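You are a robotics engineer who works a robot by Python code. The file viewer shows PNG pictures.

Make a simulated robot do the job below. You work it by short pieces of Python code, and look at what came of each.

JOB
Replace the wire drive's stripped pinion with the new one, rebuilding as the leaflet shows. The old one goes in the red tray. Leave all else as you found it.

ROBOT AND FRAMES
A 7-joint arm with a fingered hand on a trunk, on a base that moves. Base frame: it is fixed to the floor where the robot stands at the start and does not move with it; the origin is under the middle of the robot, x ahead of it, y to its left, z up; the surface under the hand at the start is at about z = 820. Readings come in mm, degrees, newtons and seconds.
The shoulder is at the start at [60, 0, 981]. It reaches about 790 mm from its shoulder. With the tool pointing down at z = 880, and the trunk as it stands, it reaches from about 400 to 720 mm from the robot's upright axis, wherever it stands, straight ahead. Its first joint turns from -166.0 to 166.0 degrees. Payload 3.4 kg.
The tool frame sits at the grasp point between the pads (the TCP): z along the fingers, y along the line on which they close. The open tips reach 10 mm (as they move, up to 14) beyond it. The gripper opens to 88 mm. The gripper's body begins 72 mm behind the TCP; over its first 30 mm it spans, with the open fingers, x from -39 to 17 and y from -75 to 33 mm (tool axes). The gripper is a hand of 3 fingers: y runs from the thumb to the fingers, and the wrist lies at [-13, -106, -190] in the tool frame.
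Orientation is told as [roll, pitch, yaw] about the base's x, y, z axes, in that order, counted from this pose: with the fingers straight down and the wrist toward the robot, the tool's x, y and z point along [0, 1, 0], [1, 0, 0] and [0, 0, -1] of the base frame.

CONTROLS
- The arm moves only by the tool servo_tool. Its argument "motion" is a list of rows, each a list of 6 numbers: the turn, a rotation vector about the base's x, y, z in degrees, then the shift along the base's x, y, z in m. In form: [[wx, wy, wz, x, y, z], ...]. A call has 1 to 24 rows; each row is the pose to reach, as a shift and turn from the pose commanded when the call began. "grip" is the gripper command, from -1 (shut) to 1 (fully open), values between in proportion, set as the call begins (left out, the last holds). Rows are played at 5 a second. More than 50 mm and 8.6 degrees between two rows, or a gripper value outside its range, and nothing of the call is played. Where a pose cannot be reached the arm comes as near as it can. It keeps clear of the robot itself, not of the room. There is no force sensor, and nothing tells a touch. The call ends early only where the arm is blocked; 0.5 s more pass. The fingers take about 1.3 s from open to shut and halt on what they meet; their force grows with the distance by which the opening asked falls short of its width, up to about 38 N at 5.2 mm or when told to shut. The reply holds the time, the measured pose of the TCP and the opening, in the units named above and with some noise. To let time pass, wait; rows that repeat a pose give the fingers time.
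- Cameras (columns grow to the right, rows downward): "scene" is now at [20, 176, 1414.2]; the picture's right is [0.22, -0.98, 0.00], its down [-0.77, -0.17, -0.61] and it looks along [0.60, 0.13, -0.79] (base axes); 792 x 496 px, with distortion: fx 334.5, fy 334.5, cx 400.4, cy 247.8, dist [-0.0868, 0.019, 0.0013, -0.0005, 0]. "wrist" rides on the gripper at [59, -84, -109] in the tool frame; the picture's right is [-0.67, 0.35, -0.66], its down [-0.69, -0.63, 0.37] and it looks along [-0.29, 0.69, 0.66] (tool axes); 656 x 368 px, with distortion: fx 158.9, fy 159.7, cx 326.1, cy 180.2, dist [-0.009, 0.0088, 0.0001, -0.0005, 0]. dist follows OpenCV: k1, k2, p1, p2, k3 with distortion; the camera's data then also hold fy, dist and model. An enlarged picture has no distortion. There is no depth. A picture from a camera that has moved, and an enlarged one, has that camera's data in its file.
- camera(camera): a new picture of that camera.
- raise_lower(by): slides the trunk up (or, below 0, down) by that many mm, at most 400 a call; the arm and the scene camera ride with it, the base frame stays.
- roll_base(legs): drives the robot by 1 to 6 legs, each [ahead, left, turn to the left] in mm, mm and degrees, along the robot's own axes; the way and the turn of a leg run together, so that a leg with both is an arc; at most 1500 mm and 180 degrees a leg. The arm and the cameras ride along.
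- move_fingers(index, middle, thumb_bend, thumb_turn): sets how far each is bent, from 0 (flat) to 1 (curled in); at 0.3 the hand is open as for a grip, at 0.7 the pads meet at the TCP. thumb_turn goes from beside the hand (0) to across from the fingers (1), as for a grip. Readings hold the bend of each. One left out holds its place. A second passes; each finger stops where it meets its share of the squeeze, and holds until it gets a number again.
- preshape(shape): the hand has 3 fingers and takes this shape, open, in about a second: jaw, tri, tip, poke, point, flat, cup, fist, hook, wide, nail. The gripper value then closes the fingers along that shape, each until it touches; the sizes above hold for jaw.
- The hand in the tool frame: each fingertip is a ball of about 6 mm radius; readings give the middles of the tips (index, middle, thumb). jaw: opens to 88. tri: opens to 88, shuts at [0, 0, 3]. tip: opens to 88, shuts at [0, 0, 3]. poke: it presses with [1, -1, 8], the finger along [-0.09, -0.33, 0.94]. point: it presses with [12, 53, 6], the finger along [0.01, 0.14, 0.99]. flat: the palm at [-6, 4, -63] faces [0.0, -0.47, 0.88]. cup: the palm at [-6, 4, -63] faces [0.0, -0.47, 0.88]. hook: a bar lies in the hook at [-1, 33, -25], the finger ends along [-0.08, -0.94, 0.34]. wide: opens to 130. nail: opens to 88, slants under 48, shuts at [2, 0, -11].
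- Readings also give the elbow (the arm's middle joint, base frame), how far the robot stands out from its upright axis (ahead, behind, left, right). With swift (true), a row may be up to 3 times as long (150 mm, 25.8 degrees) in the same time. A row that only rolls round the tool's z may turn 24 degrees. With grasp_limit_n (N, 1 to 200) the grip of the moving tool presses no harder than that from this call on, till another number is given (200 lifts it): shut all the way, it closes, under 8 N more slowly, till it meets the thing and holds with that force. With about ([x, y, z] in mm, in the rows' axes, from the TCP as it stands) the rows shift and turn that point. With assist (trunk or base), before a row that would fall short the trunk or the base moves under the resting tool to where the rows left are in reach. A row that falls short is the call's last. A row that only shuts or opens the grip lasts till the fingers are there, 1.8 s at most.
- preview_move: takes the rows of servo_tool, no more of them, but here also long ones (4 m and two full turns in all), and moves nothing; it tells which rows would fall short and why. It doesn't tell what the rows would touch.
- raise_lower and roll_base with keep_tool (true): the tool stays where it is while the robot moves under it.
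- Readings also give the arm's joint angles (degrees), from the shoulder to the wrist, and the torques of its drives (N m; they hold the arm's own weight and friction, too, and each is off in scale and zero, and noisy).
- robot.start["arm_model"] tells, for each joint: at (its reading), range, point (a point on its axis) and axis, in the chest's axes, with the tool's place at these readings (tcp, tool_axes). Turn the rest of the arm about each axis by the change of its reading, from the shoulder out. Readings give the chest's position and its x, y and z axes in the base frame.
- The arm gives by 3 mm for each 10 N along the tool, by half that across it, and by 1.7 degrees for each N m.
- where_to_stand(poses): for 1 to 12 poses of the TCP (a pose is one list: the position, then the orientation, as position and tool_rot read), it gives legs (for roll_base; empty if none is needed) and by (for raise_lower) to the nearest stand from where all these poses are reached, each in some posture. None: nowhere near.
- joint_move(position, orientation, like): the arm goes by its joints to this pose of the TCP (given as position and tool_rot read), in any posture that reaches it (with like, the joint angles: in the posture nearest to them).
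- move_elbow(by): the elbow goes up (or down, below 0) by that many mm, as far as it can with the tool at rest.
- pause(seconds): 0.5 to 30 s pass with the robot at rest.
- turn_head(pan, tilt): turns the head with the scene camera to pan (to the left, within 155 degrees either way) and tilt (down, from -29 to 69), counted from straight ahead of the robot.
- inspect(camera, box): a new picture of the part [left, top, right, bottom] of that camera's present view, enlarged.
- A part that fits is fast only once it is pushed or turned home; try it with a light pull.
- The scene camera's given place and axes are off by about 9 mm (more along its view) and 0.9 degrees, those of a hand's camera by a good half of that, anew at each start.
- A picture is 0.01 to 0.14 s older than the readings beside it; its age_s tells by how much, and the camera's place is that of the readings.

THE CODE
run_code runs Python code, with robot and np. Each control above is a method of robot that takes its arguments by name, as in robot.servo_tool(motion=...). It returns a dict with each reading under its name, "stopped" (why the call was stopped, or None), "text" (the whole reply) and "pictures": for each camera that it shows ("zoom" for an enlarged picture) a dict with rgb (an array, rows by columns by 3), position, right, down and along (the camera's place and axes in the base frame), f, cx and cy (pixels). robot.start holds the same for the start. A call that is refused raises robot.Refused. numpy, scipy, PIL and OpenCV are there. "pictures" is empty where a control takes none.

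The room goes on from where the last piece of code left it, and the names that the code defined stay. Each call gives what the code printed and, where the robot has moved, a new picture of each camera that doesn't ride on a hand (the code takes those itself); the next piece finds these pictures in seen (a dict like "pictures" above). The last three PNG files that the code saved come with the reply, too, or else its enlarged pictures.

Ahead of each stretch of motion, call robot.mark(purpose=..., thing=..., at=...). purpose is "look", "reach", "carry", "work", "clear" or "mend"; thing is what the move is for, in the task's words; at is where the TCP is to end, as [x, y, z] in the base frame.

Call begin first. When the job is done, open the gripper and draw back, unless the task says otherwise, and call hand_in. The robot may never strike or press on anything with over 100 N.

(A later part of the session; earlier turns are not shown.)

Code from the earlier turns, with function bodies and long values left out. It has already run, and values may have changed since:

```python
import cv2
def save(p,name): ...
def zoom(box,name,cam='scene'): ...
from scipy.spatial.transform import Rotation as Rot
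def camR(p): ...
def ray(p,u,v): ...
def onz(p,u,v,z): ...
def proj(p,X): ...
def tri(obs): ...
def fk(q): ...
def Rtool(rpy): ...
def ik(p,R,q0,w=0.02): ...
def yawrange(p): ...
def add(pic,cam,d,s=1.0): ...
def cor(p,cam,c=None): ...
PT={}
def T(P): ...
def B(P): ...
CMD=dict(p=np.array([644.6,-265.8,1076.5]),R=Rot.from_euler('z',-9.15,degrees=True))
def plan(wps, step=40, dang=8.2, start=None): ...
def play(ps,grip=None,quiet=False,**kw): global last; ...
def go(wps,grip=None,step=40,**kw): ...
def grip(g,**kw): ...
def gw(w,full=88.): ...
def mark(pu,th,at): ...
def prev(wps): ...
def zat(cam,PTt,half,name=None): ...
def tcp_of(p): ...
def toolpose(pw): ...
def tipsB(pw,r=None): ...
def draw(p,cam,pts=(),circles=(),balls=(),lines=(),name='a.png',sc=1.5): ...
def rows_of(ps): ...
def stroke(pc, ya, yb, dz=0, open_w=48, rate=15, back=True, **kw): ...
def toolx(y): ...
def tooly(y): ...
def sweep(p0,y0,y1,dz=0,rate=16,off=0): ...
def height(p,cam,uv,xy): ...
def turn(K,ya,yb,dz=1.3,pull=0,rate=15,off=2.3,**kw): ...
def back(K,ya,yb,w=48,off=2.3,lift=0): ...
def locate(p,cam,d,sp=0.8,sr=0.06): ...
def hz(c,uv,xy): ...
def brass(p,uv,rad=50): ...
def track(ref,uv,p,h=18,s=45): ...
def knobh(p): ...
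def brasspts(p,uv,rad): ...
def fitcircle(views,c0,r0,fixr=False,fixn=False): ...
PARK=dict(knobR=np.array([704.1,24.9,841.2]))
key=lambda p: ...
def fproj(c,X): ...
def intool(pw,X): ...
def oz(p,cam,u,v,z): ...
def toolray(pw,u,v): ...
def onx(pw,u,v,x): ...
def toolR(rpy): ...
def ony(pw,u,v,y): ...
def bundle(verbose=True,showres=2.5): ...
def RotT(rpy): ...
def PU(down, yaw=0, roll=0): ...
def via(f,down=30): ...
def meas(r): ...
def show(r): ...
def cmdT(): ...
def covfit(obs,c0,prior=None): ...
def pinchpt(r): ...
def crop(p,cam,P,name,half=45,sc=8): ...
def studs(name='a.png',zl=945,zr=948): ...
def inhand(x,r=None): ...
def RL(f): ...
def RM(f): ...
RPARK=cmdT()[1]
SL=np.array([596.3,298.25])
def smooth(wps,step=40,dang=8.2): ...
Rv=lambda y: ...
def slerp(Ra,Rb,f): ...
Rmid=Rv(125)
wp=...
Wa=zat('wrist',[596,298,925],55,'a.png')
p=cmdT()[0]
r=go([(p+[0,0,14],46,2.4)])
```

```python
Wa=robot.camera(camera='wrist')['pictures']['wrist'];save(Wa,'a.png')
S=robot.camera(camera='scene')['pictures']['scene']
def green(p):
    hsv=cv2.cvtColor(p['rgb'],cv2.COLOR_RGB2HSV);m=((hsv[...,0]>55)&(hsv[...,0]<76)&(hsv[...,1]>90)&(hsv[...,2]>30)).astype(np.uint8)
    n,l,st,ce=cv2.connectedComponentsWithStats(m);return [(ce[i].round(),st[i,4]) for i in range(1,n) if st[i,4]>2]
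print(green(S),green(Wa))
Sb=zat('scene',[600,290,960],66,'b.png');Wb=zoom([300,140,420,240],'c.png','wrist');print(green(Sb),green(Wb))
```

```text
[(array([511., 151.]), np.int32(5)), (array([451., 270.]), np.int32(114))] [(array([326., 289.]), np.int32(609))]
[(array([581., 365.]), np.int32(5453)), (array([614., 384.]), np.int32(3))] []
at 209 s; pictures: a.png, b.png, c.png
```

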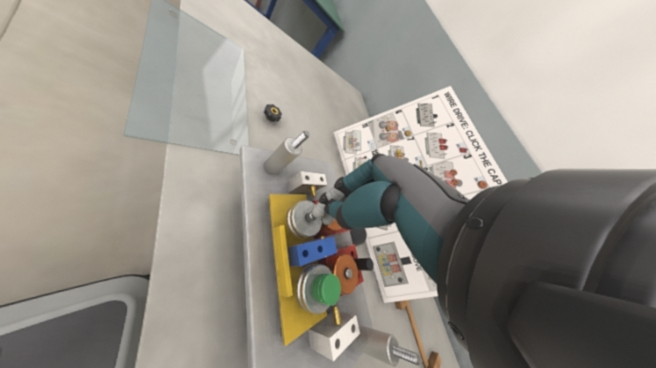

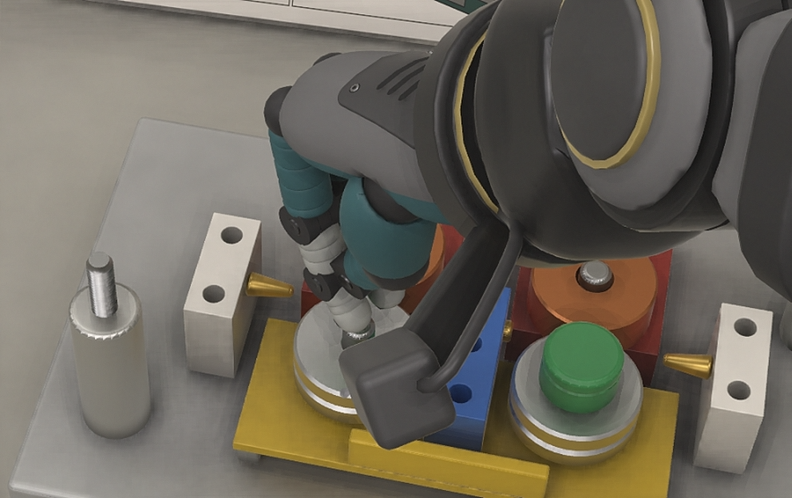

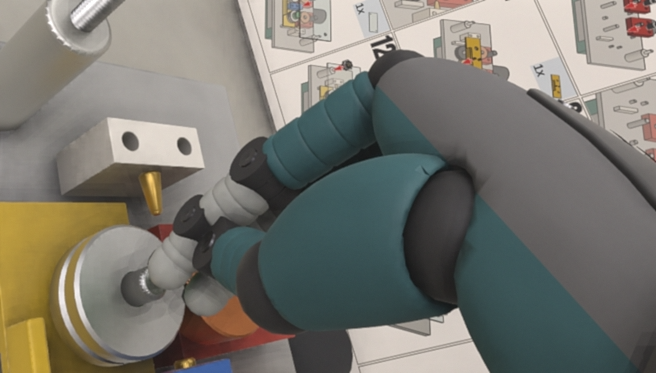

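```python
found=[]
for y0 in range(60,496,108):
    for x0 in range(0,792,176):
        b=[min(x0,792-176),min(y0,496-110),min(x0,792-176)+176,min(y0,496-110)+110]
        z=robot.inspect(camera='scene',box=b)['pictures']['zoom']
        for ce,a in green(z):
            if a>8: found.append((b,ce,a,T(onz(cor(z,'s'),*ce,826)).round()))
for f in found:print(f)
S=robot.camera(camera='scene')['pictures']['scene'];save(S,'a.png')
zoom([440,150,760,350],'b.png');zoom([100,120,420,320],'c.png');
```

```text
([352, 60, 528, 170], array([699., 412.]), np.int32(334), array([1133.,  105.,  826.]))
([352, 60, 528, 170], array([604., 475.]), np.int32(73), array([1049.,  165.,  826.]))
([352, 60, 528, 170], array([646., 494.]), np.int32(78), array([1035.,  137.,  826.]))
([352, 168, 528, 278], array([662.,  10.]), np.int32(80), array([1036.,  137.,  826.]))
([352, 168, 528, 278], array([441., 462.]), np.int32(2990), array([666., 228., 826.]))
([352, 276, 528, 386], array([438.,   4.]), np.int32(324), array([649., 226., 826.]))
at 213 s; pictures: a.png, b.png, c.png
```

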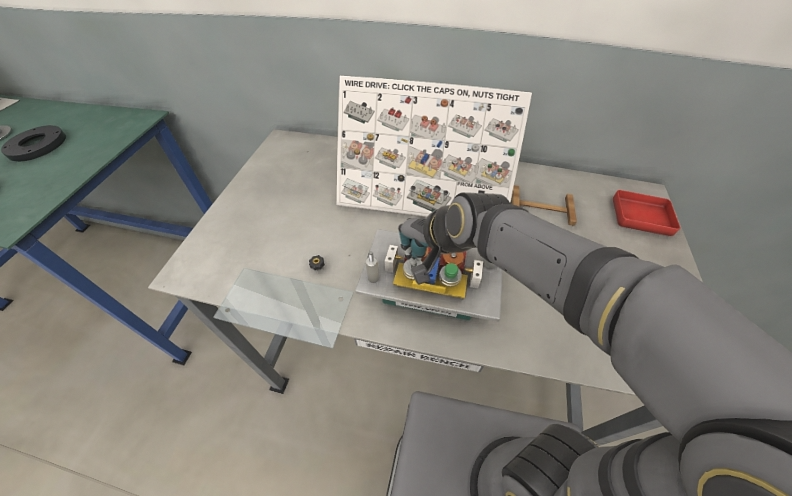

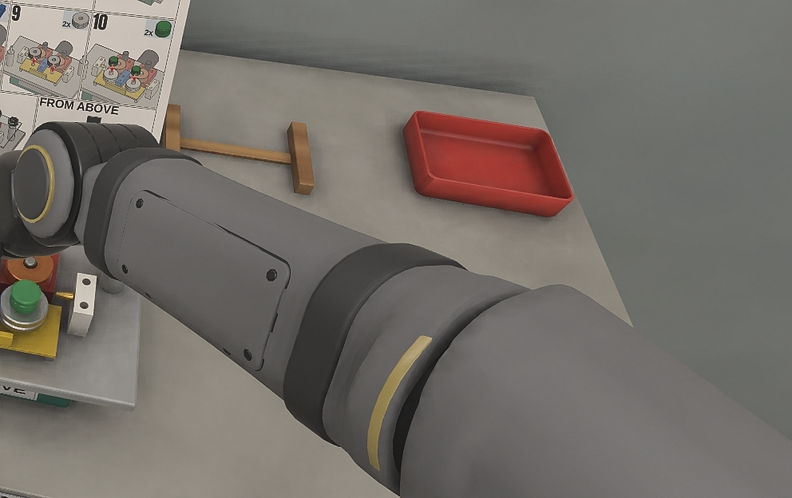

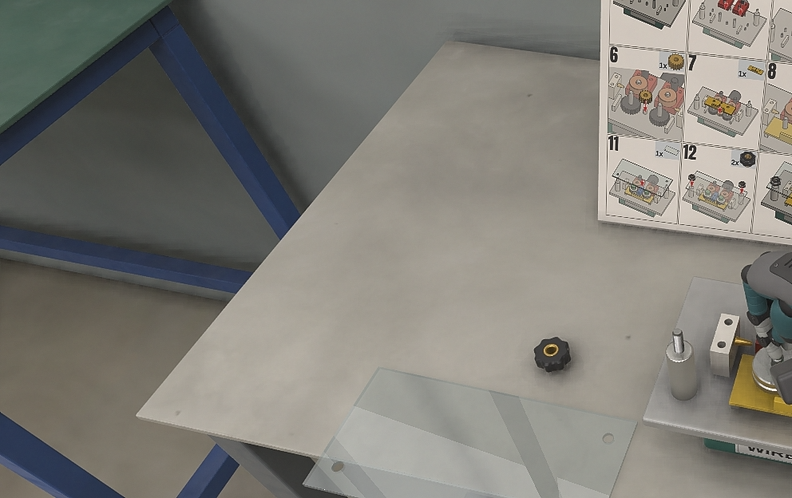

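```python
def search(cam,minarea=8):
    W,H,w,h=(792,496,176,110) if cam=='scene' else (656,368,164,92)
    out=[]
    for y0 in range(0,H,h-4):
        for x0 in range(0,W,w-4):
            b=[min(x0,W-w),min(y0,H-h)];b+=[b[0]+w,b[1]+h]
            z=robot.inspect(camera=cam,box=b)['pictures']['zoom']
            for ce,a in green(z):
                if a>minarea:
                    o,d=ray(cor(z,cam[0]),*ce);out.append((b,ce,int(a),T(o+d*(826-o[2])/d[2]).round(),T(o+d*(10-o[2])/d[2]).round()))
    return out
for f in search('wrist'):print(f)
zoom([310,160,400,230],'a.png','wrist');zoom([330,190,450,290],'b.png','wrist');zoom([392,205,452,265],'c.png');
```

```text
([160, 264, 324, 356], array([634., 104.]), 3723, array([660., 201., 826.]), array([1265.,  -77.,   10.]))
([320, 264, 484, 356], array([ 39., 105.]), 8490, array([682., 193., 826.]), array([1364., -115.,   10.]))
([160, 276, 324, 368], array([634.,  56.]), 3717, array([660., 202., 826.]), array([1265.,  -76.,   10.]))
([320, 276, 484, 368], array([39., 58.]), 8395, array([682., 193., 826.]), array([1364., -114.,   10.]))
([320, 276, 484, 368], array([  3., 104.]), 61, array([660., 185., 826.]), array([1266., -149.,   10.]))
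at 213 s; pictures: a.png, b.png, c.png
```

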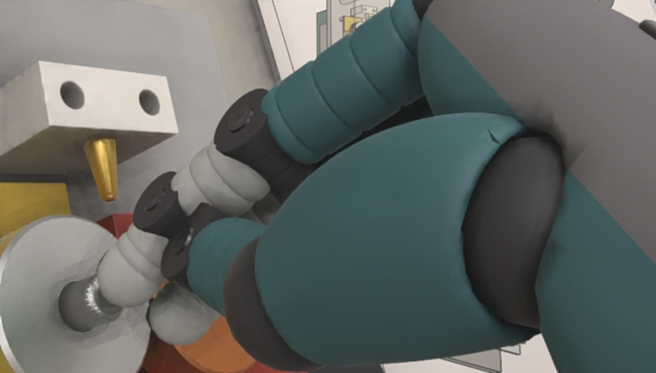

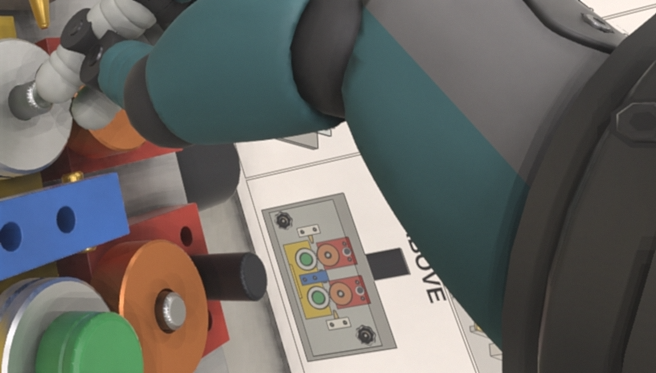

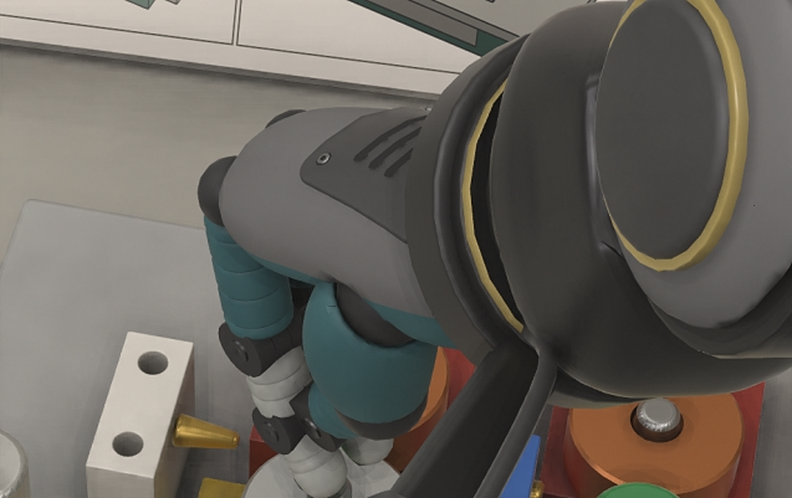

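```python
mark('look','left cap',[600,330,1060])
r=go([([595,300,975],46,18),([600,330,1040],20),([602,335,1060],10)])
Wa=robot.camera(camera='wrist')['pictures']['wrist'];save(Wa,'a.png')
for cam in('scene','wrist'):
    print(cam)
    for f in search(cam):print(f)
zoom([200,120,460,330],'b.png','wrist');
```

```text
t214.8 pos [ 599.74  335.1  1061.6 ] | d [-2.26  0.1   1.6 ] drot [-0.05 -0.31  0.1 ] | w 0.0 q [-32.8, -8.8, 14.1, 103.7, -23.7, 56.3, 45.5] stop None
scene
([344, 106, 520, 216], array([747., 207.]), 377, array([1133.,  105.,  826.]), array([2349.,  -85.,   10.]))
([344, 212, 520, 322], array([478., 263.]), 3052, array([666., 228., 826.]), array([1241.,  208.,   10.]))
wrist
([160, 264, 324, 356], array([581.,  73.]), 3345, array([632., 173., 826.]), array([ 934., -317.,   10.]))
([160, 276, 324, 368], array([580.,  27.]), 3220, array([631., 173., 826.]), array([ 932., -317.,   10.]))
at 215 s; pictures: scene, a.png, b.png
```

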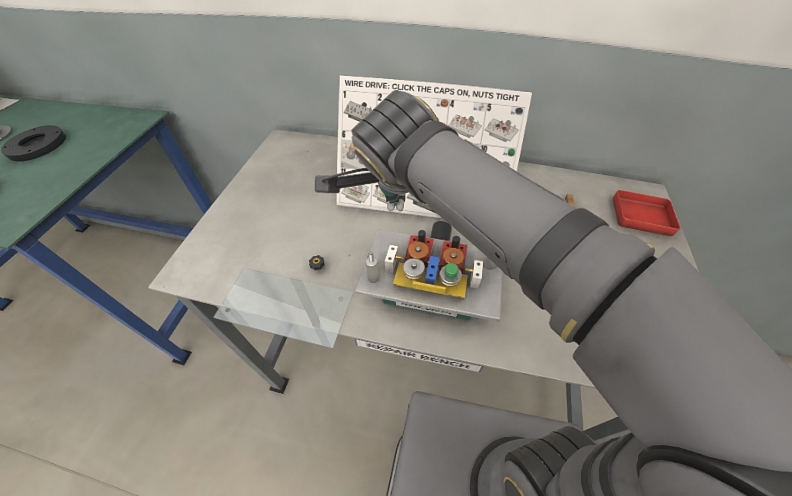

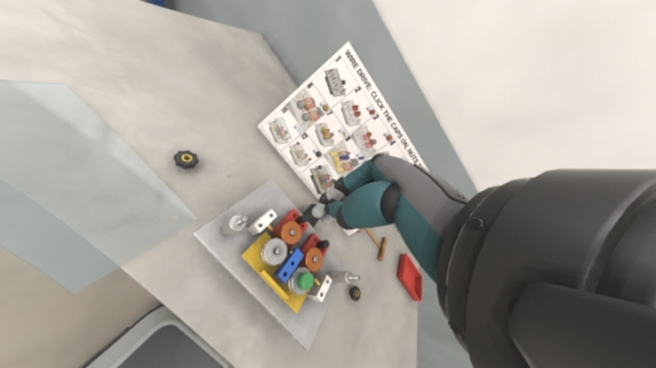

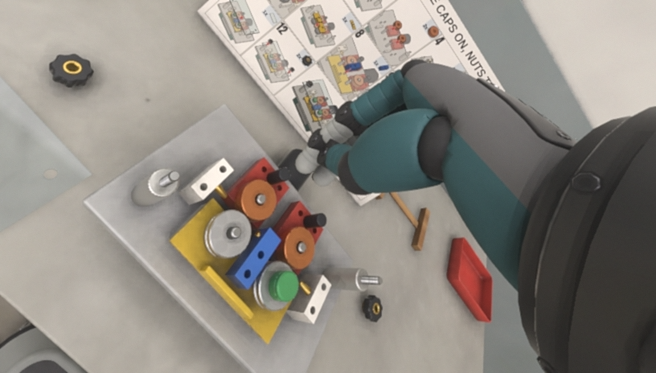

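```python
mark('look','left cap',[770,-20,890])
r=go([([680,150,1040],50),([750,0,960],90),([770,-20,890],100)])
Wa=robot.camera(camera='wrist')['pictures']['wrist'];save(Wa,'a.png')
for cam in('scene','wrist'):
    print(cam)
    for f in search(cam):print(f)
zat('wrist',[760,250,840],110,'b.png');
```

```text
t217.9 pos [771.7  -23.62 891.1 ] | d [ 1.7  -3.62  1.1 ] drot [ 0.46 -0.32  0.2 ] | w 0.0 q [8.2, 58.6, -33.2, 44.9, 56.8, 106.7, -129.1] stop None
scene
([344, 106, 520, 216], array([746., 208.]), 364, array([1132.,  105.,  826.]), array([2344.,  -84.,   10.]))
([344, 106, 520, 216], array([647., 273.]), 73, array([1048.,  166.,  826.]), array([2145.,   61.,   10.]))
([344, 106, 520, 216], array([691., 291.]), 76, array([1036.,  138.,  826.]), array([2116.,   -6.,   10.]))
([344, 212, 520, 322], array([476., 265.]), 3072, array([665., 229., 826.]), array([1237.,  209.,   10.]))
wrist
([320, 0, 484, 92], array([ 93., 180.]), 427, array([437., 657., 826.]), array([-862., 4179.,   10.]))
([320, 0, 484, 92], array([ 74., 185.]), 366, array([451., 588., 826.]), array([-781., 3799.,   10.]))
at 218 s; pictures: scene, a.png, b.png
```

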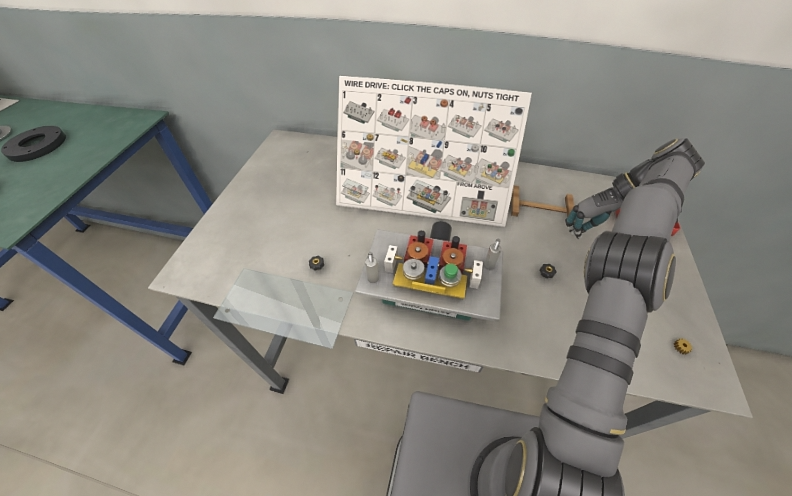

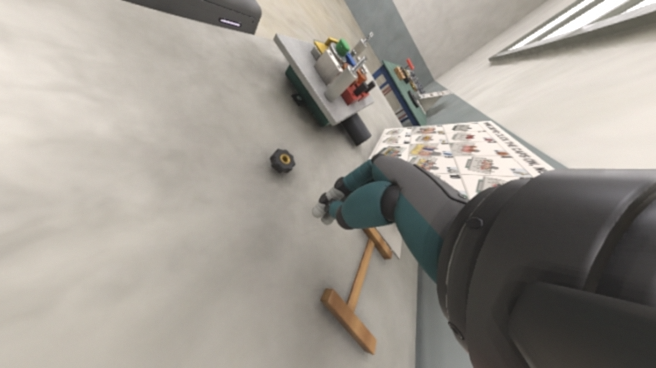

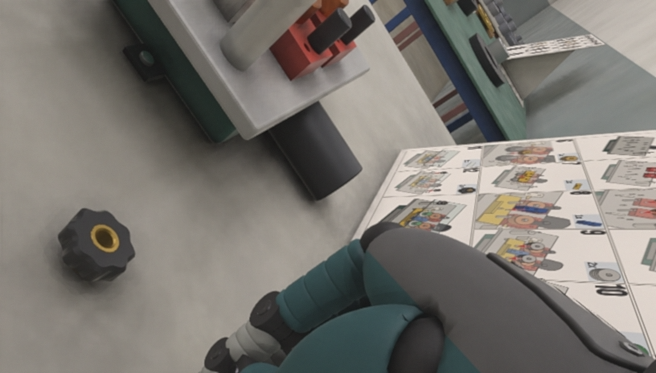

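```python
r=robot.turn_head(pan=85,tilt=50);save(r['pictures']['scene'] if r['pictures'] else robot.camera(camera='scene')['pictures']['scene'],'a.png')
for f in search('scene',5):print(f)
```

```text
at 220 s; pictures: scene, a.png
```

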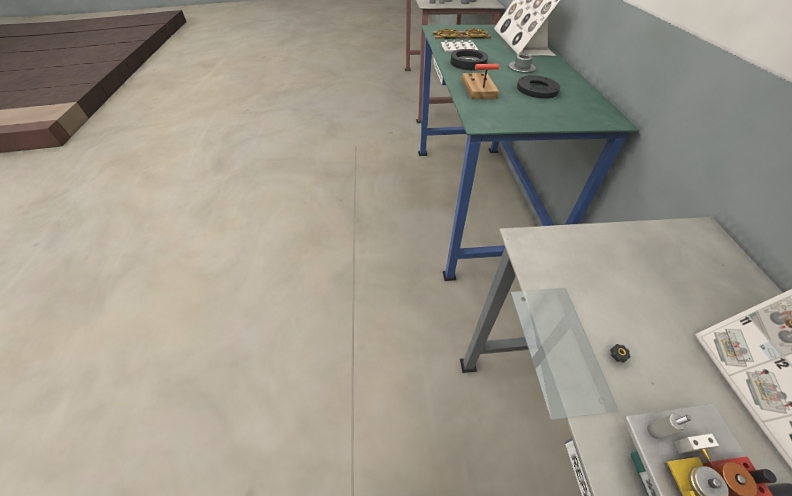

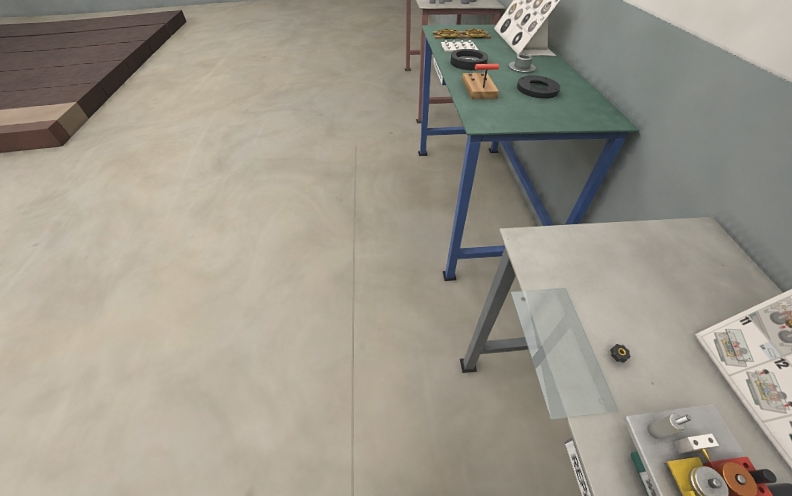

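```python
r=robot.turn_head(pan=-95,tilt=50);save(robot.camera(camera='scene')['pictures']['scene'],'a.png')
for f in search('scene',5):print(f)
```

```text
([516, 0, 692, 110], array([760.,  65.]), 6, array([-2189., -2439.,   826.]), array([-5401., -5978.,    10.]))
([516, 0, 692, 110], array([689.,  67.]), 23, array([-2056., -2439.,   826.]), array([-5087., -5979.,    10.]))
([516, 0, 692, 110], array([722.,  66.]), 20, array([-2118., -2440.,   826.]), array([-5233., -5980.,    10.]))
([516, 0, 692, 110], array([664.,  70.]), 12, array([-2000., -2425.,   826.]), array([-4953., -5945.,    10.]))
([516, 0, 692, 110], array([658.,  78.]), 6, array([-1955., -2376.,   826.]), array([-4848., -5830.,    10.]))
([516, 0, 692, 110], array([553.,  90.]), 11, array([-1731., -2323.,   826.]), array([-4317., -5703.,    10.]))
([516, 0, 692, 110], array([648.,  96.]), 6, array([-1867., -2271.,   826.]), array([-4639., -5581.,    10.]))
([516, 0, 692, 110], array([672., 117.]), 15, array([-1827., -2151.,   826.]), array([-4546., -5298.,    10.]))
([516, 0, 692, 110], array([687., 117.]), 13, array([-1851., -2149.,   826.]), array([-4602., -5292.,    10.]))
([516, 0, 692, 110], array([716., 116.]), 6, array([-1901., -2149.,   826.]), array([-4720., -5293.,    10.]))
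([516, 0, 692, 110], array([726., 116.]), 10, array([-1917., -2148.,   826.]), array([-4758., -5289.,    10.]))
([516, 0, 692, 110], array([648., 118.]), 18, array([-1786., -2150.,   826.]), array([-4447., -5295.,    10.]))
([516, 0, 692, 110], array([462., 144.]), 205, array([-1413., -2047.,   826.]), array([-3566., -5052.,    10.]))
([616, 0, 792, 110], array([156.,  54.]), 6, array([-1967., -2630.,   826.]), array([-4875., -6429.,    10.]))
([616, 0, 792, 110], array([276.,  79.]), 27, array([-2070., -2439.,   826.]), array([-5119., -5978.,    10.]))
([616, 0, 792, 110], array([311.,  78.]), 19, array([-2135., -2439.,   826.]), array([-5273., -5978.,    10.]))
([616, 0, 792, 110], array([249.,  80.]), 11, array([-2018., -2438.,   826.]), array([-4997., -5975.,    10.]))
([616, 0, 792, 110], array([234.,  98.]), 6, array([-1918., -2330.,   826.]), array([-4760., -5720.,    10.]))
([616, 0, 792, 110], array([274., 129.]), 29, array([-1864., -2150.,   826.]), array([-4633., -5294.,    10.]))
([616, 0, 792, 110], array([242., 130.]), 24, array([-1810., -2150.,   826.]), array([-4504., -5294.,    10.]))
([616, 0, 792, 110], array([ 41., 156.]), 209, array([-1415., -2050.,   826.]), array([-3570., -5057.,    10.]))
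([344, 106, 520, 216], array([116., 362.]), 169, array([ 192., -596.,  826.]), array([  232., -1620.,    10.]))
at 223 s; pictures: scene, a.png
```

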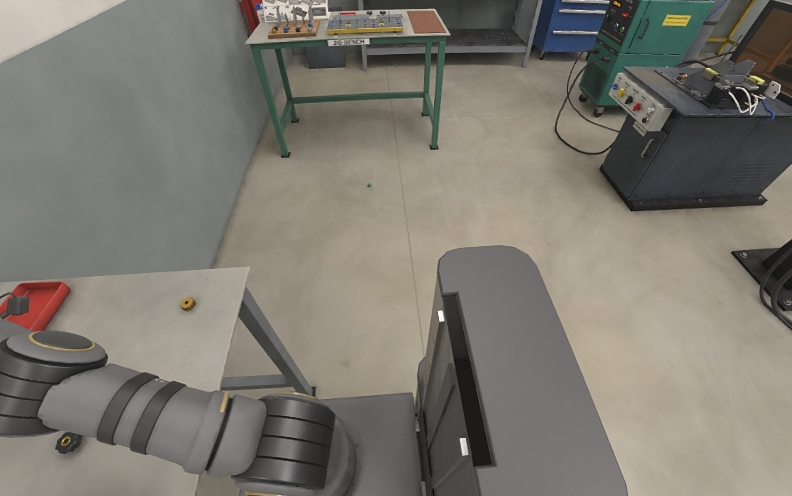

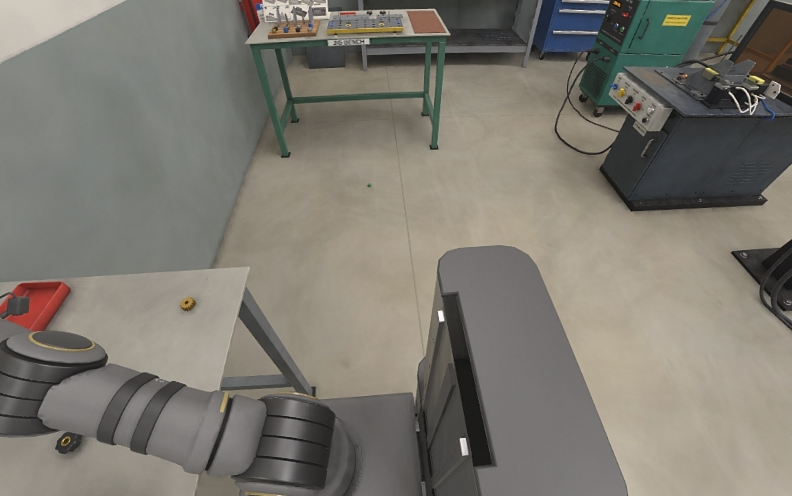

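```python
Zc=zoom([340,165,400,203],'a.png');g=green(Zc);print(g);CAPF=oz(Zc,'s',*max(g,key=lambda k:k[1])[0],10);print(CAPF)
r=robot.turn_head(pan=12.5,tilt=52.4);print(r['head pan, tilt'])
D3=zoom([385,225,495,305],'b.png');c=cor(D3,'s')
print(fproj(c,[PT[n] for n in('wl1','wl2','wh1','wh2','bl1','bl2')]).ravel())
```

```text
[(array([389., 264.]), np.int32(1673))]
[  231.5  -1619.45    10.  ]
[12.5, 52.3]
[ 80.86 210.65  99.63 149.76 624.5  309.65 631.46 244.43 335.77 313.68 346.93 261.49]
at 225 s; pictures: scene, a.png, b.png
```

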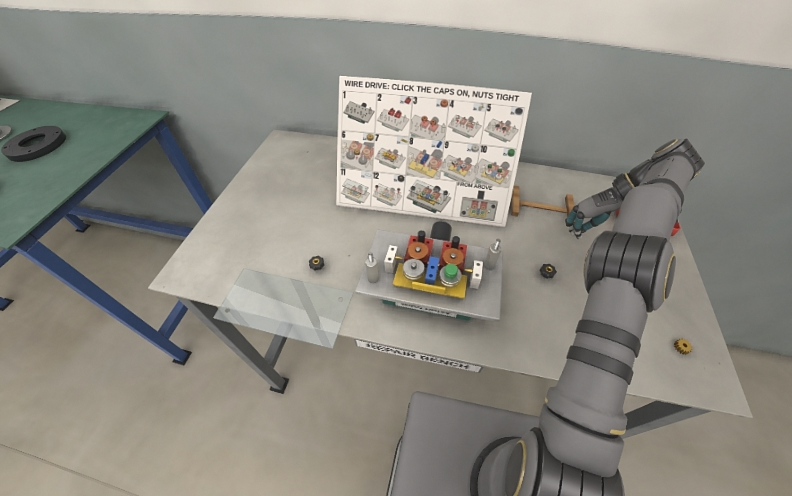

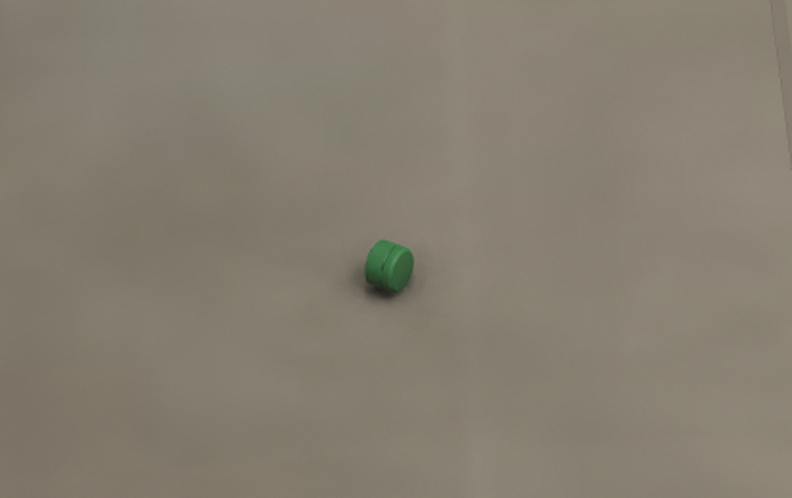

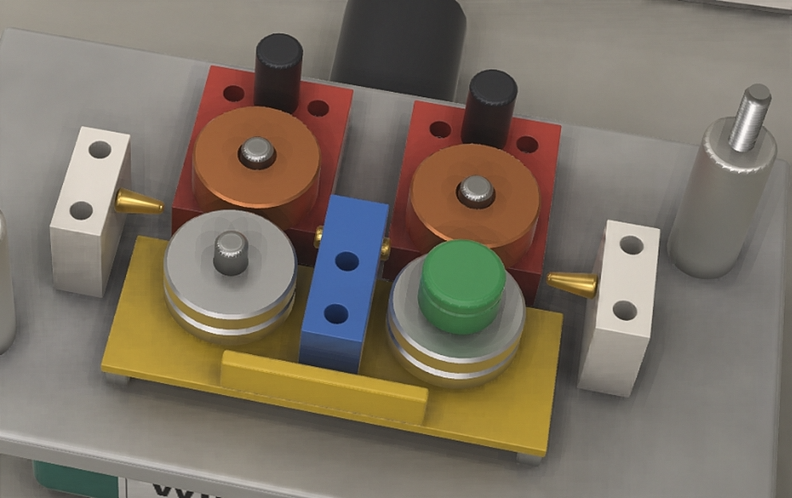

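```python
print('shaft top',hz(c,(231.5,241),SL),'roller top',hz(c,(230.5,262),SL))
mark('reach','right cap',[594.8,230.8,928])
r=go([([740,20,960],97),([620,200,985],91),([595,230.5,955],90,18),([594.5,230.8,946],90)],grip=gw(36));print(r['fingertips'])
Wa=zat('wrist',[596,245,925],62,'a.png');Sb=zat('scene',[596,250,925],66,'b.png')
print(fproj(cor(Wa,'w'),[PT[n] for n in('bl1','bl2','wh1','wh2','opinL')]).ravel())
```

```text
shaft top [596.3  298.27 925.94] roller top [596.3  298.27 915.17]
t228.1 pos [595.79 231.23 945.6 ] | d [ 1.29  0.43 -0.4 ] drot [ 0.2 -0.2  0.2] | w 36.1 q [-40.9, -2.7, -30.9, 118.6, 40.2, 62.9, -98.7] stop None
[[5.1, 24.0, 2.1], [-9.2, 24.5, 3.6], [0.4, -24.7, 1.4]]
[303.71  92.91 358.78 147.23 179.46 505.68 276.35 576.64 489.7  147.38]
at 228 s; pictures: scene, a.png, b.png
```

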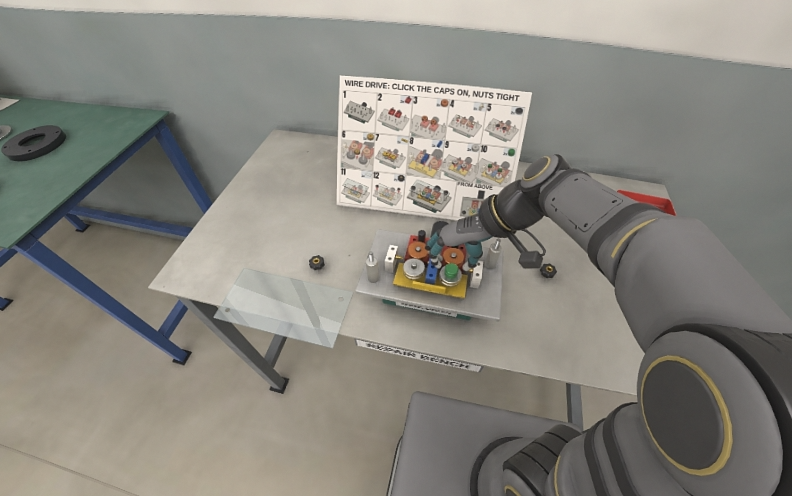

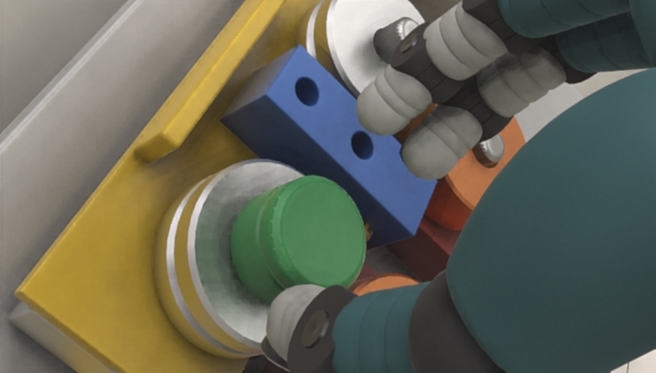

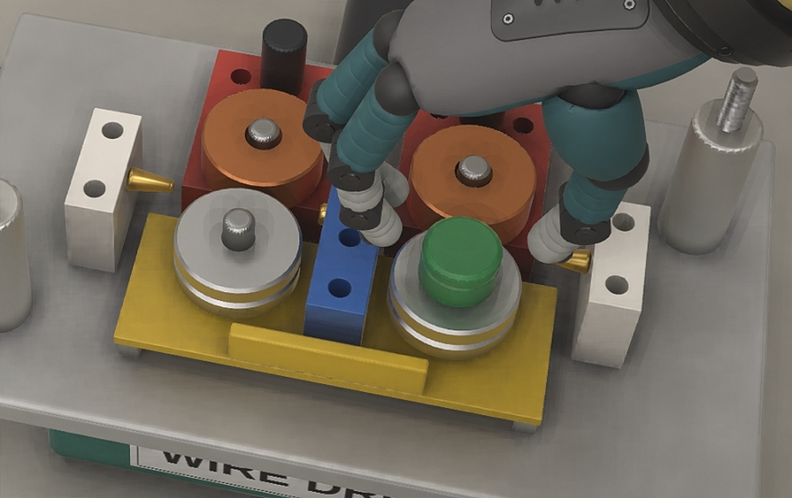

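```python
r=go([([594.2,230.8,932],90,7),([594.2,230.8,927.5],90,2.5)])
r=grip(-1,grasp_limit_n=14)
Sa=zat('scene',[596,240,925],66,'a.png')
mark('work','right cap',[595,231,934])
p=cmdT()[0];r=go([(p+[0,0,6],90,1.2)]);print(r['fingertips'],r['joint torques'])
Wb=zat('wrist',[596,231,928],55,'b.png');Sb=zat('scene',[596,240,925],66,'c.png')
```

```text
t229.5 pos [595.49 231.89 926.3 ] | d [ 1.29  1.09 -1.2 ] drot [ 0.3 -0.2  0.2] | w 36.1 q [-40.6, -0.8, -31.0, 120.4, 42.5, 60.9, -102.1] stop None
t231.1 pos [595.25 231.45 926.3 ] | d [ 1.05  0.65 -1.2 ] drot [ 0.2 -0.2  0.2] | w 18.4 q [-40.6, -0.8, -31.0, 120.5, 42.4, 60.8, -102.2] stop None
 tips [[5.7, 12.7, 3.8], [-10.2, 13.3, 3.6], [0.0, -16.7, 1.9]] bend [0.63, 0.64, 0.61, 1.0]
t232.5 pos [596.37 230.21 933.5 ] | d [ 2.17 -0.59  0.  ] drot [ 0.2 -0.2  0.3] | w 16.9 q [-40.5, -1.2, -31.0, 119.8, 41.8, 61.6, -101.4] stop None
[[5.7, 14.7, 3.2], [-10.2, 13.3, 3.6], [1.2, -14.7, 1.9]] [0.96, -5.48, -0.53, -5.81, 0.2, -0.34, 0.06]
at 232 s; pictures: scene, a.png, b.png, c.png
```

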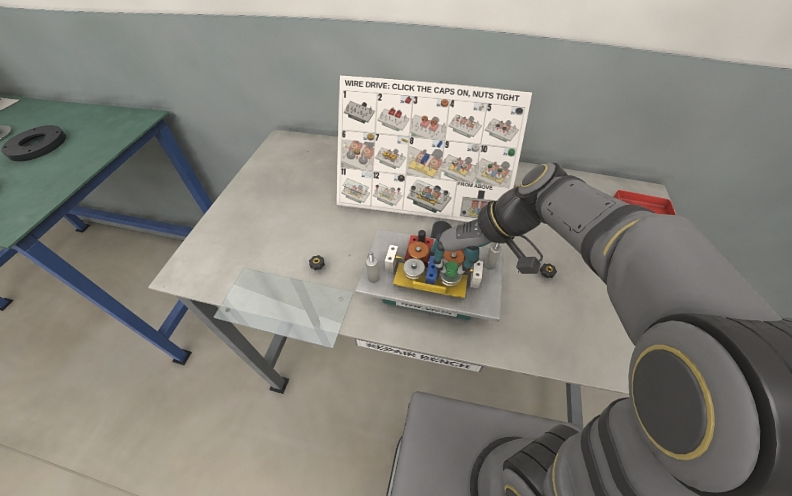

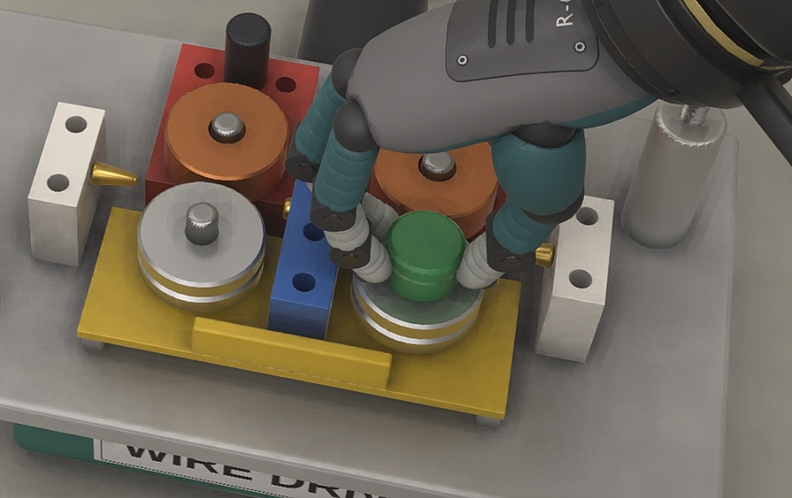

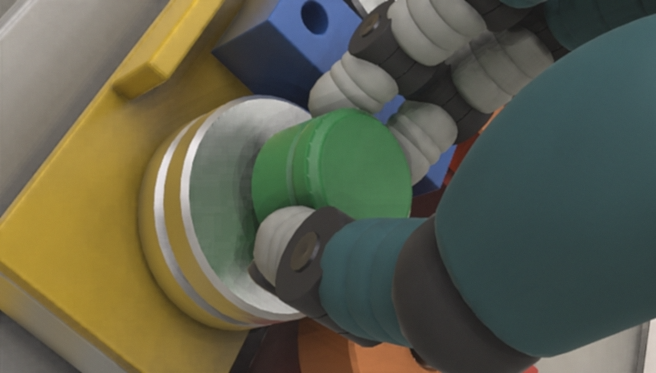

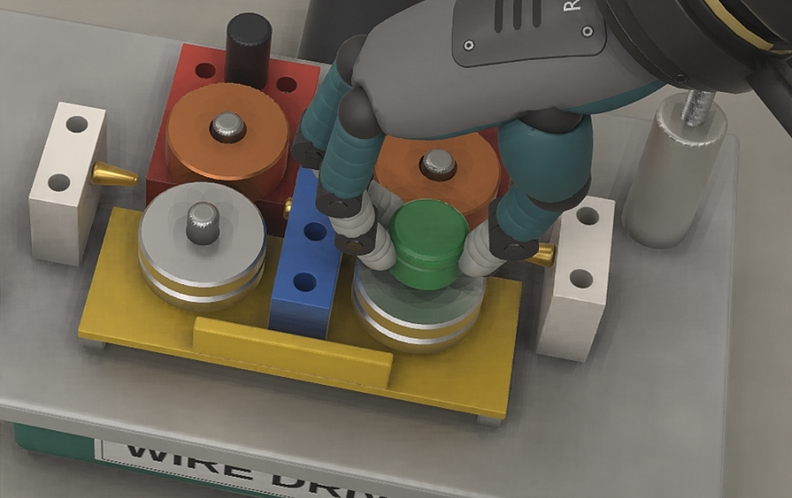

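```python
mark('carry','right cap',[650,-20,831])
p=cmdT()[0];r=go([(p,90),(p+[0,0,10],90,3.4)],grip=-1,grasp_limit_n=6);print(r['fingertips'])
assert r['width']>10
Sa=zat('scene',[596,240,925],66,'a.png')
r=go([(p+[0,0,28],90,10),([600,190,985],90,25),([635,40,960],90),([650,-20,870],90),([650,-20,842],90,14)]);print(r['fingertips'])
Wb=zat('wrist',[650,-20,838],55,'b.png');Sb=zat('scene',[650,-20,840],50,'c.png')
```

```text
t233.6 pos [595.14 229.   942.9 ] | d [ 0.94 -1.8  -0.6 ] drot [ 0.2 -0.3  0.2] | w 16.8 q [-40.4, -2.6, -30.7, 118.9, 40.4, 62.7, -99.4] stop None
[[6.3, 12.8, 2.8], [-8.1, 12.8, 2.9], [-0.7, -16.6, 2.3]]
t236.7 pos [652.45 -20.35 839.  ] | d [ 2.45 -0.35 -3.  ] drot [ 0.3 -0.2  0.2] | w 17.2 q [-6.9, 36.6, -44.6, 99.5, 53.5, 86.7, -147.1] stop None
[[6.3, 12.8, 2.8], [-8.1, 12.8, 2.9], [1.2, -16.7, 1.9]]
at 237 s; pictures: scene, a.png, b.png, c.png
```

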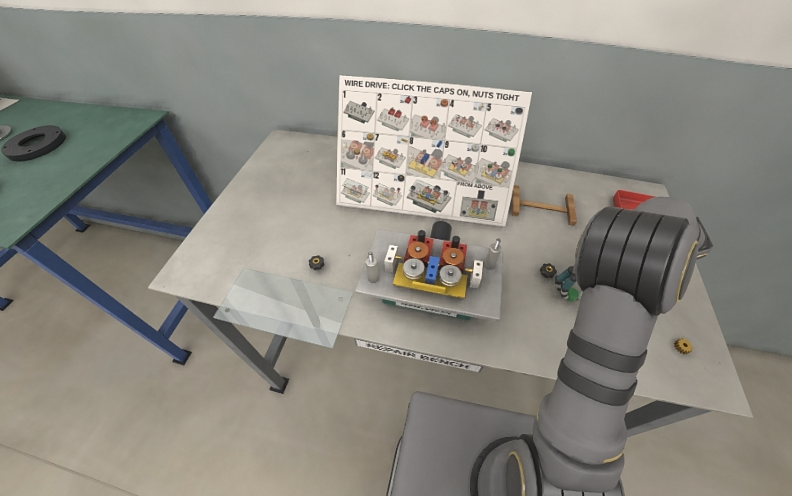

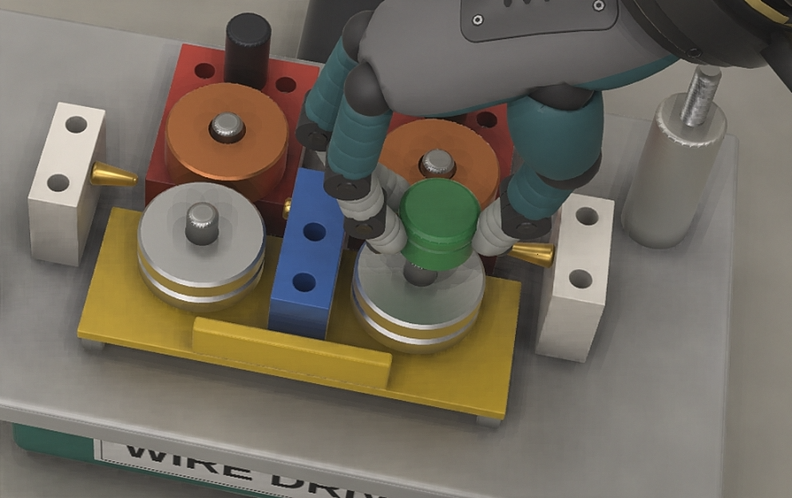

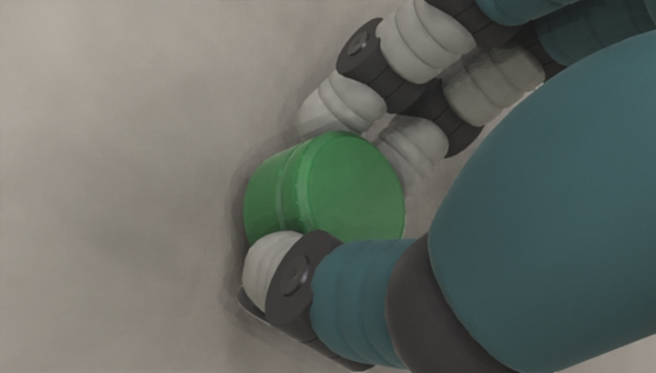

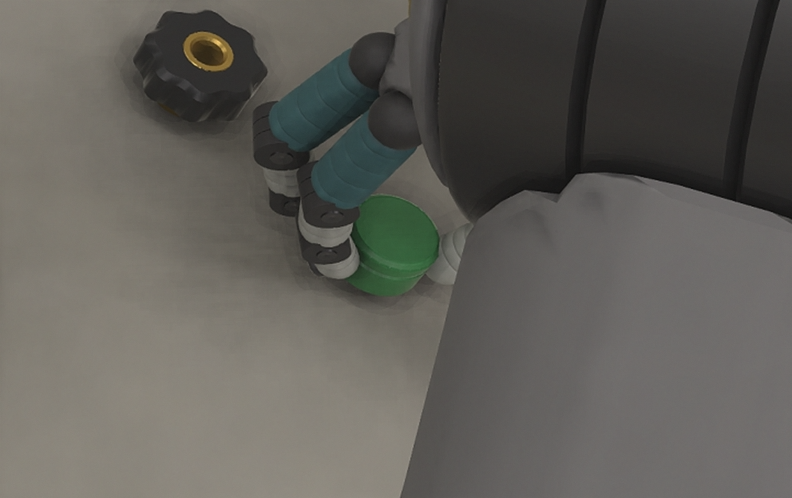

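```python
r=go([([650,-20,835],90,4),([650,-20,832],90,1.5)])
Wa=zat('wrist',[650,-20,830],55,'a.png')
mark('clear','right cap',[650,-20,880])
play([(CMD['p'],CMD['R'])]*3+plan([([650,-20,850],90,9),([648,-10,900],88)]),grip=gw(44))
def rollergrip(S,side):
    y=47*side;th=np.radians(33.5);t=np.array(S)+24*np.array([-np.cos(th),-side*np.sin(th)]);return t+23.4*tooly(y)[:2],y
g,y=rollergrip(SL,1);print(g,y)
mark('reach','left roller',[*g,914])
r=go([([635,60,975],80),([600,260,985],55),([*g,945],y,20),([*g,932],y,7)]);print(r['fingertips'])
Wb=zat('wrist',[596,295,915],62,'b.png');Sb=zoom([500,235,632,318],'c.png')
print(fproj(cor(Wb,'w'),[PT[n] for n in('bl1','bl2','wl1','wl2','opinL')]).ravel())
```

```text
t238.0 pos [651.48 -19.39 831.2 ] | d [ 1.48  0.61 -0.8 ] drot [ 0.2 -0.2  0.2] | w 17.2 q [-6.5, 37.5, -44.0, 99.6, 54.0, 85.9, -147.7] stop None
t241.0 pos [649.63 -10.47 899.4 ] | d [ 1.63 -0.47 -0.6 ] drot [ 0.29 -0.31  0.1 ] | w 43.9 q [-11.2, 28.1, -48.0, 99.1, 50.0, 90.3, -138.7] stop None
[592.25 302.12] 47
t244.4 pos [592.53 302.02 932.9 ] | d [ 0.29 -0.1   0.9 ] drot [0.  0.  0.4] | w 43.9 q [-36.9, -10.2, -5.5, 129.3, 19.9, 26.2, -31.3] stop None
[[5.2, 28.3, 2.8], [-9.1, 28.0, 3.8], [0.2, -29.1, 2.8]]
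[310.51 368.16 390.11 344.87 321.66 -46.79 398.69 -37.32 472.76 154.16]
at 244 s; pictures: scene, a.png, b.png, c.png
```

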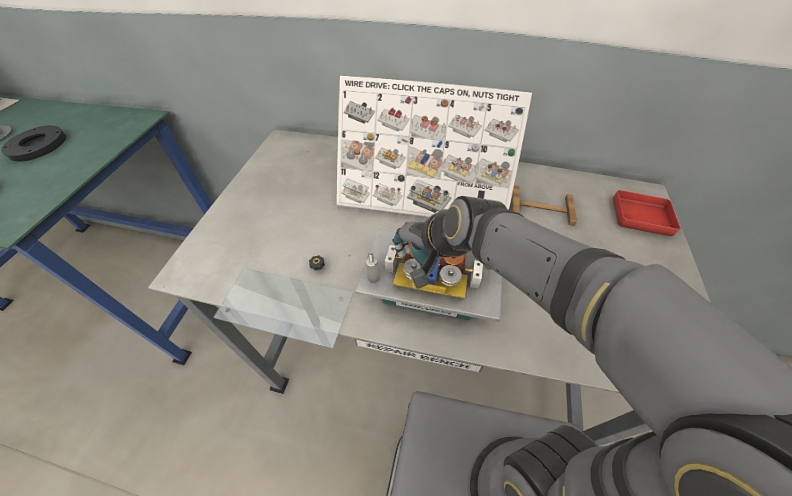

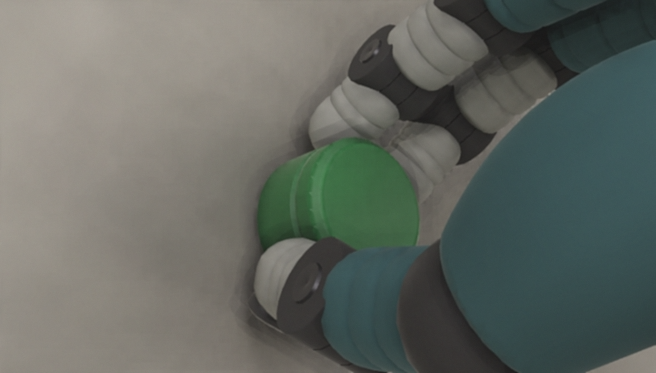

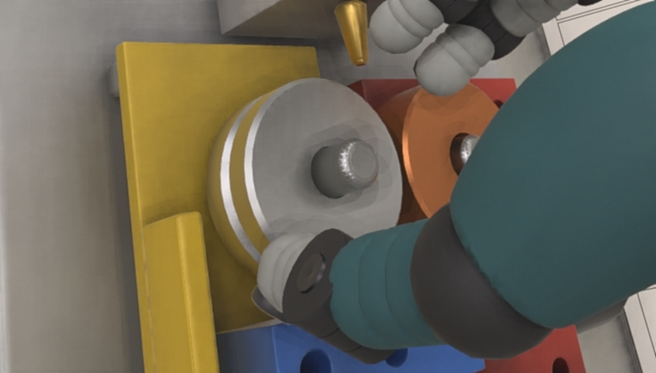

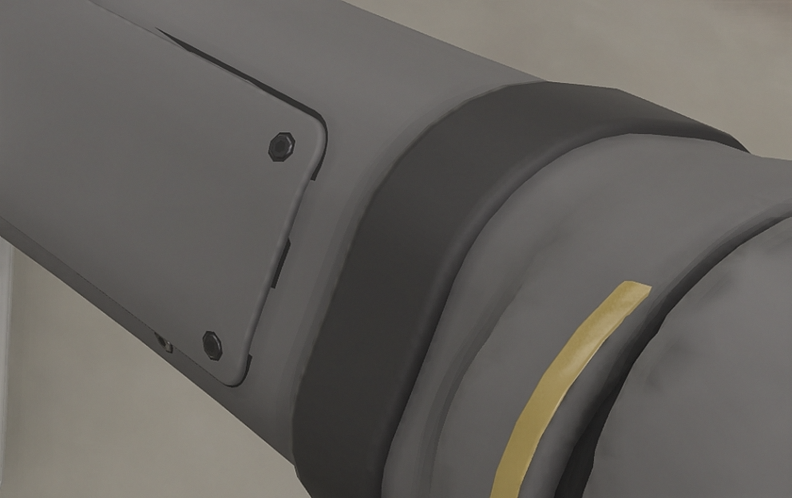

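```python
PARK['capR']=np.array([652.7,-21,835.7])
def where(p,d,**kw):
    c=locate(p,'w',d,**kw);dp=T(c['position']-cor(p,'w')['position']);t=tcp_of(p)[0]+dp;print(' TCP by picture',t);return t,c
SHL=(596.3,298.25,925.9);SHR=(596.25,230.75,925.9)
t,cw=where(Wb,{SHL:(358,160),(562.0,329.8,898.9):(117,42),(610.5,329.9,898.9):(318,48)})
e=t-cmdT()[0];print(e)
r=go([([*(g-e[:2]*.7),920],y,6),([*(g-e[:2]*.7),913.8],y,2.2)]);print(r['fingertips'],r['joint torques'])
Wa=zat('wrist',[596,295,912],62,'a.png')
```

```text
locate [-0.07 -0.54 -1.28 -0.02  0.07  0.03] [ 4.99  0.78  0.06  0.32 -6.24 -1.55]
 TCP by picture [593.13 300.6  932.67]
[ 0.88 -1.52  0.67]
t246.2 pos [592.79 302.97 914.2 ] | d [ 1.16 -0.21  0.4 ] drot [0.  0.  0.4] | w 43.8 q [-37.9, -8.4, -6.3, 131.2, 22.6, 22.8, -34.3] stop None
[[5.2, 28.3, 2.8], [-9.1, 28.0, 3.8], [-0.5, -27.8, 2.3]] [-0.12, -3.84, 0.42, -4.34, 0.21, 0.04, 0.12]
at 246 s; pictures: scene, a.png
```

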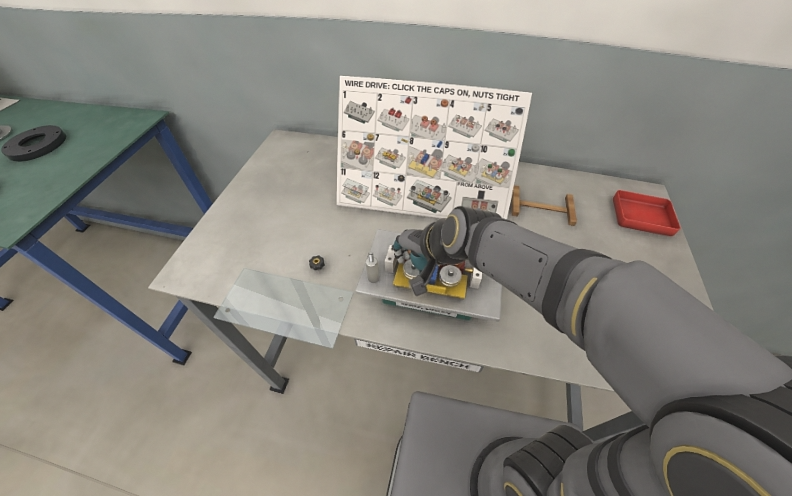

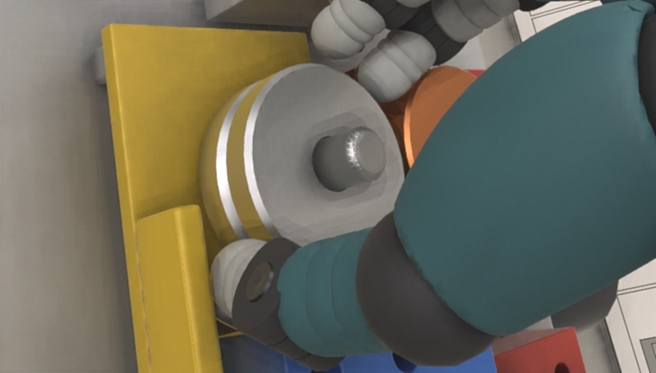

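```python
r=grip(-1,grasp_limit_n=12)
mark('carry','left roller',[770,35,834])
p=cmdT()[0];r=go([(p+[0,0,6],y,2),(p+[0,0,18],y,4)]);print(r['fingertips'],r['joint torques'])
Wa=zat('wrist',[596,295,925],62,'a.png');Sb=zat('scene',[596,290,925],66,'b.png')
```

```text
t247.7 pos [592.36 303.11 914.1 ] | d [ 0.73 -0.07  0.3 ] drot [ 0.08 -0.21  0.3 ] | w 33.1 q [-37.9, -8.5, -6.3, 131.3, 22.7, 22.7, -34.2] stop None
 tips [[5.2, 20.3, 3.5], [-8.8, 23.7, 2.8], [0.0, -23.8, 1.8]] bend [0.57, 0.54, 0.55, 1.0]
t249.3 pos [593.1  302.31 931.6 ] | d [ 1.47 -0.87 -0.2 ] drot [ 0.07 -0.07  0.4 ] | w 32.1 q [-36.9, -10.0, -5.2, 129.4, 19.9, 25.9, -31.1] stop None
[[5.0, 20.1, 3.0], [-8.8, 23.7, 2.8], [0.0, -21.8, 1.5]] [0.75, -5.26, 0.0, -6.57, 0.04, -0.81, 0.1]
at 249 s; pictures: scene, a.png, b.png
```

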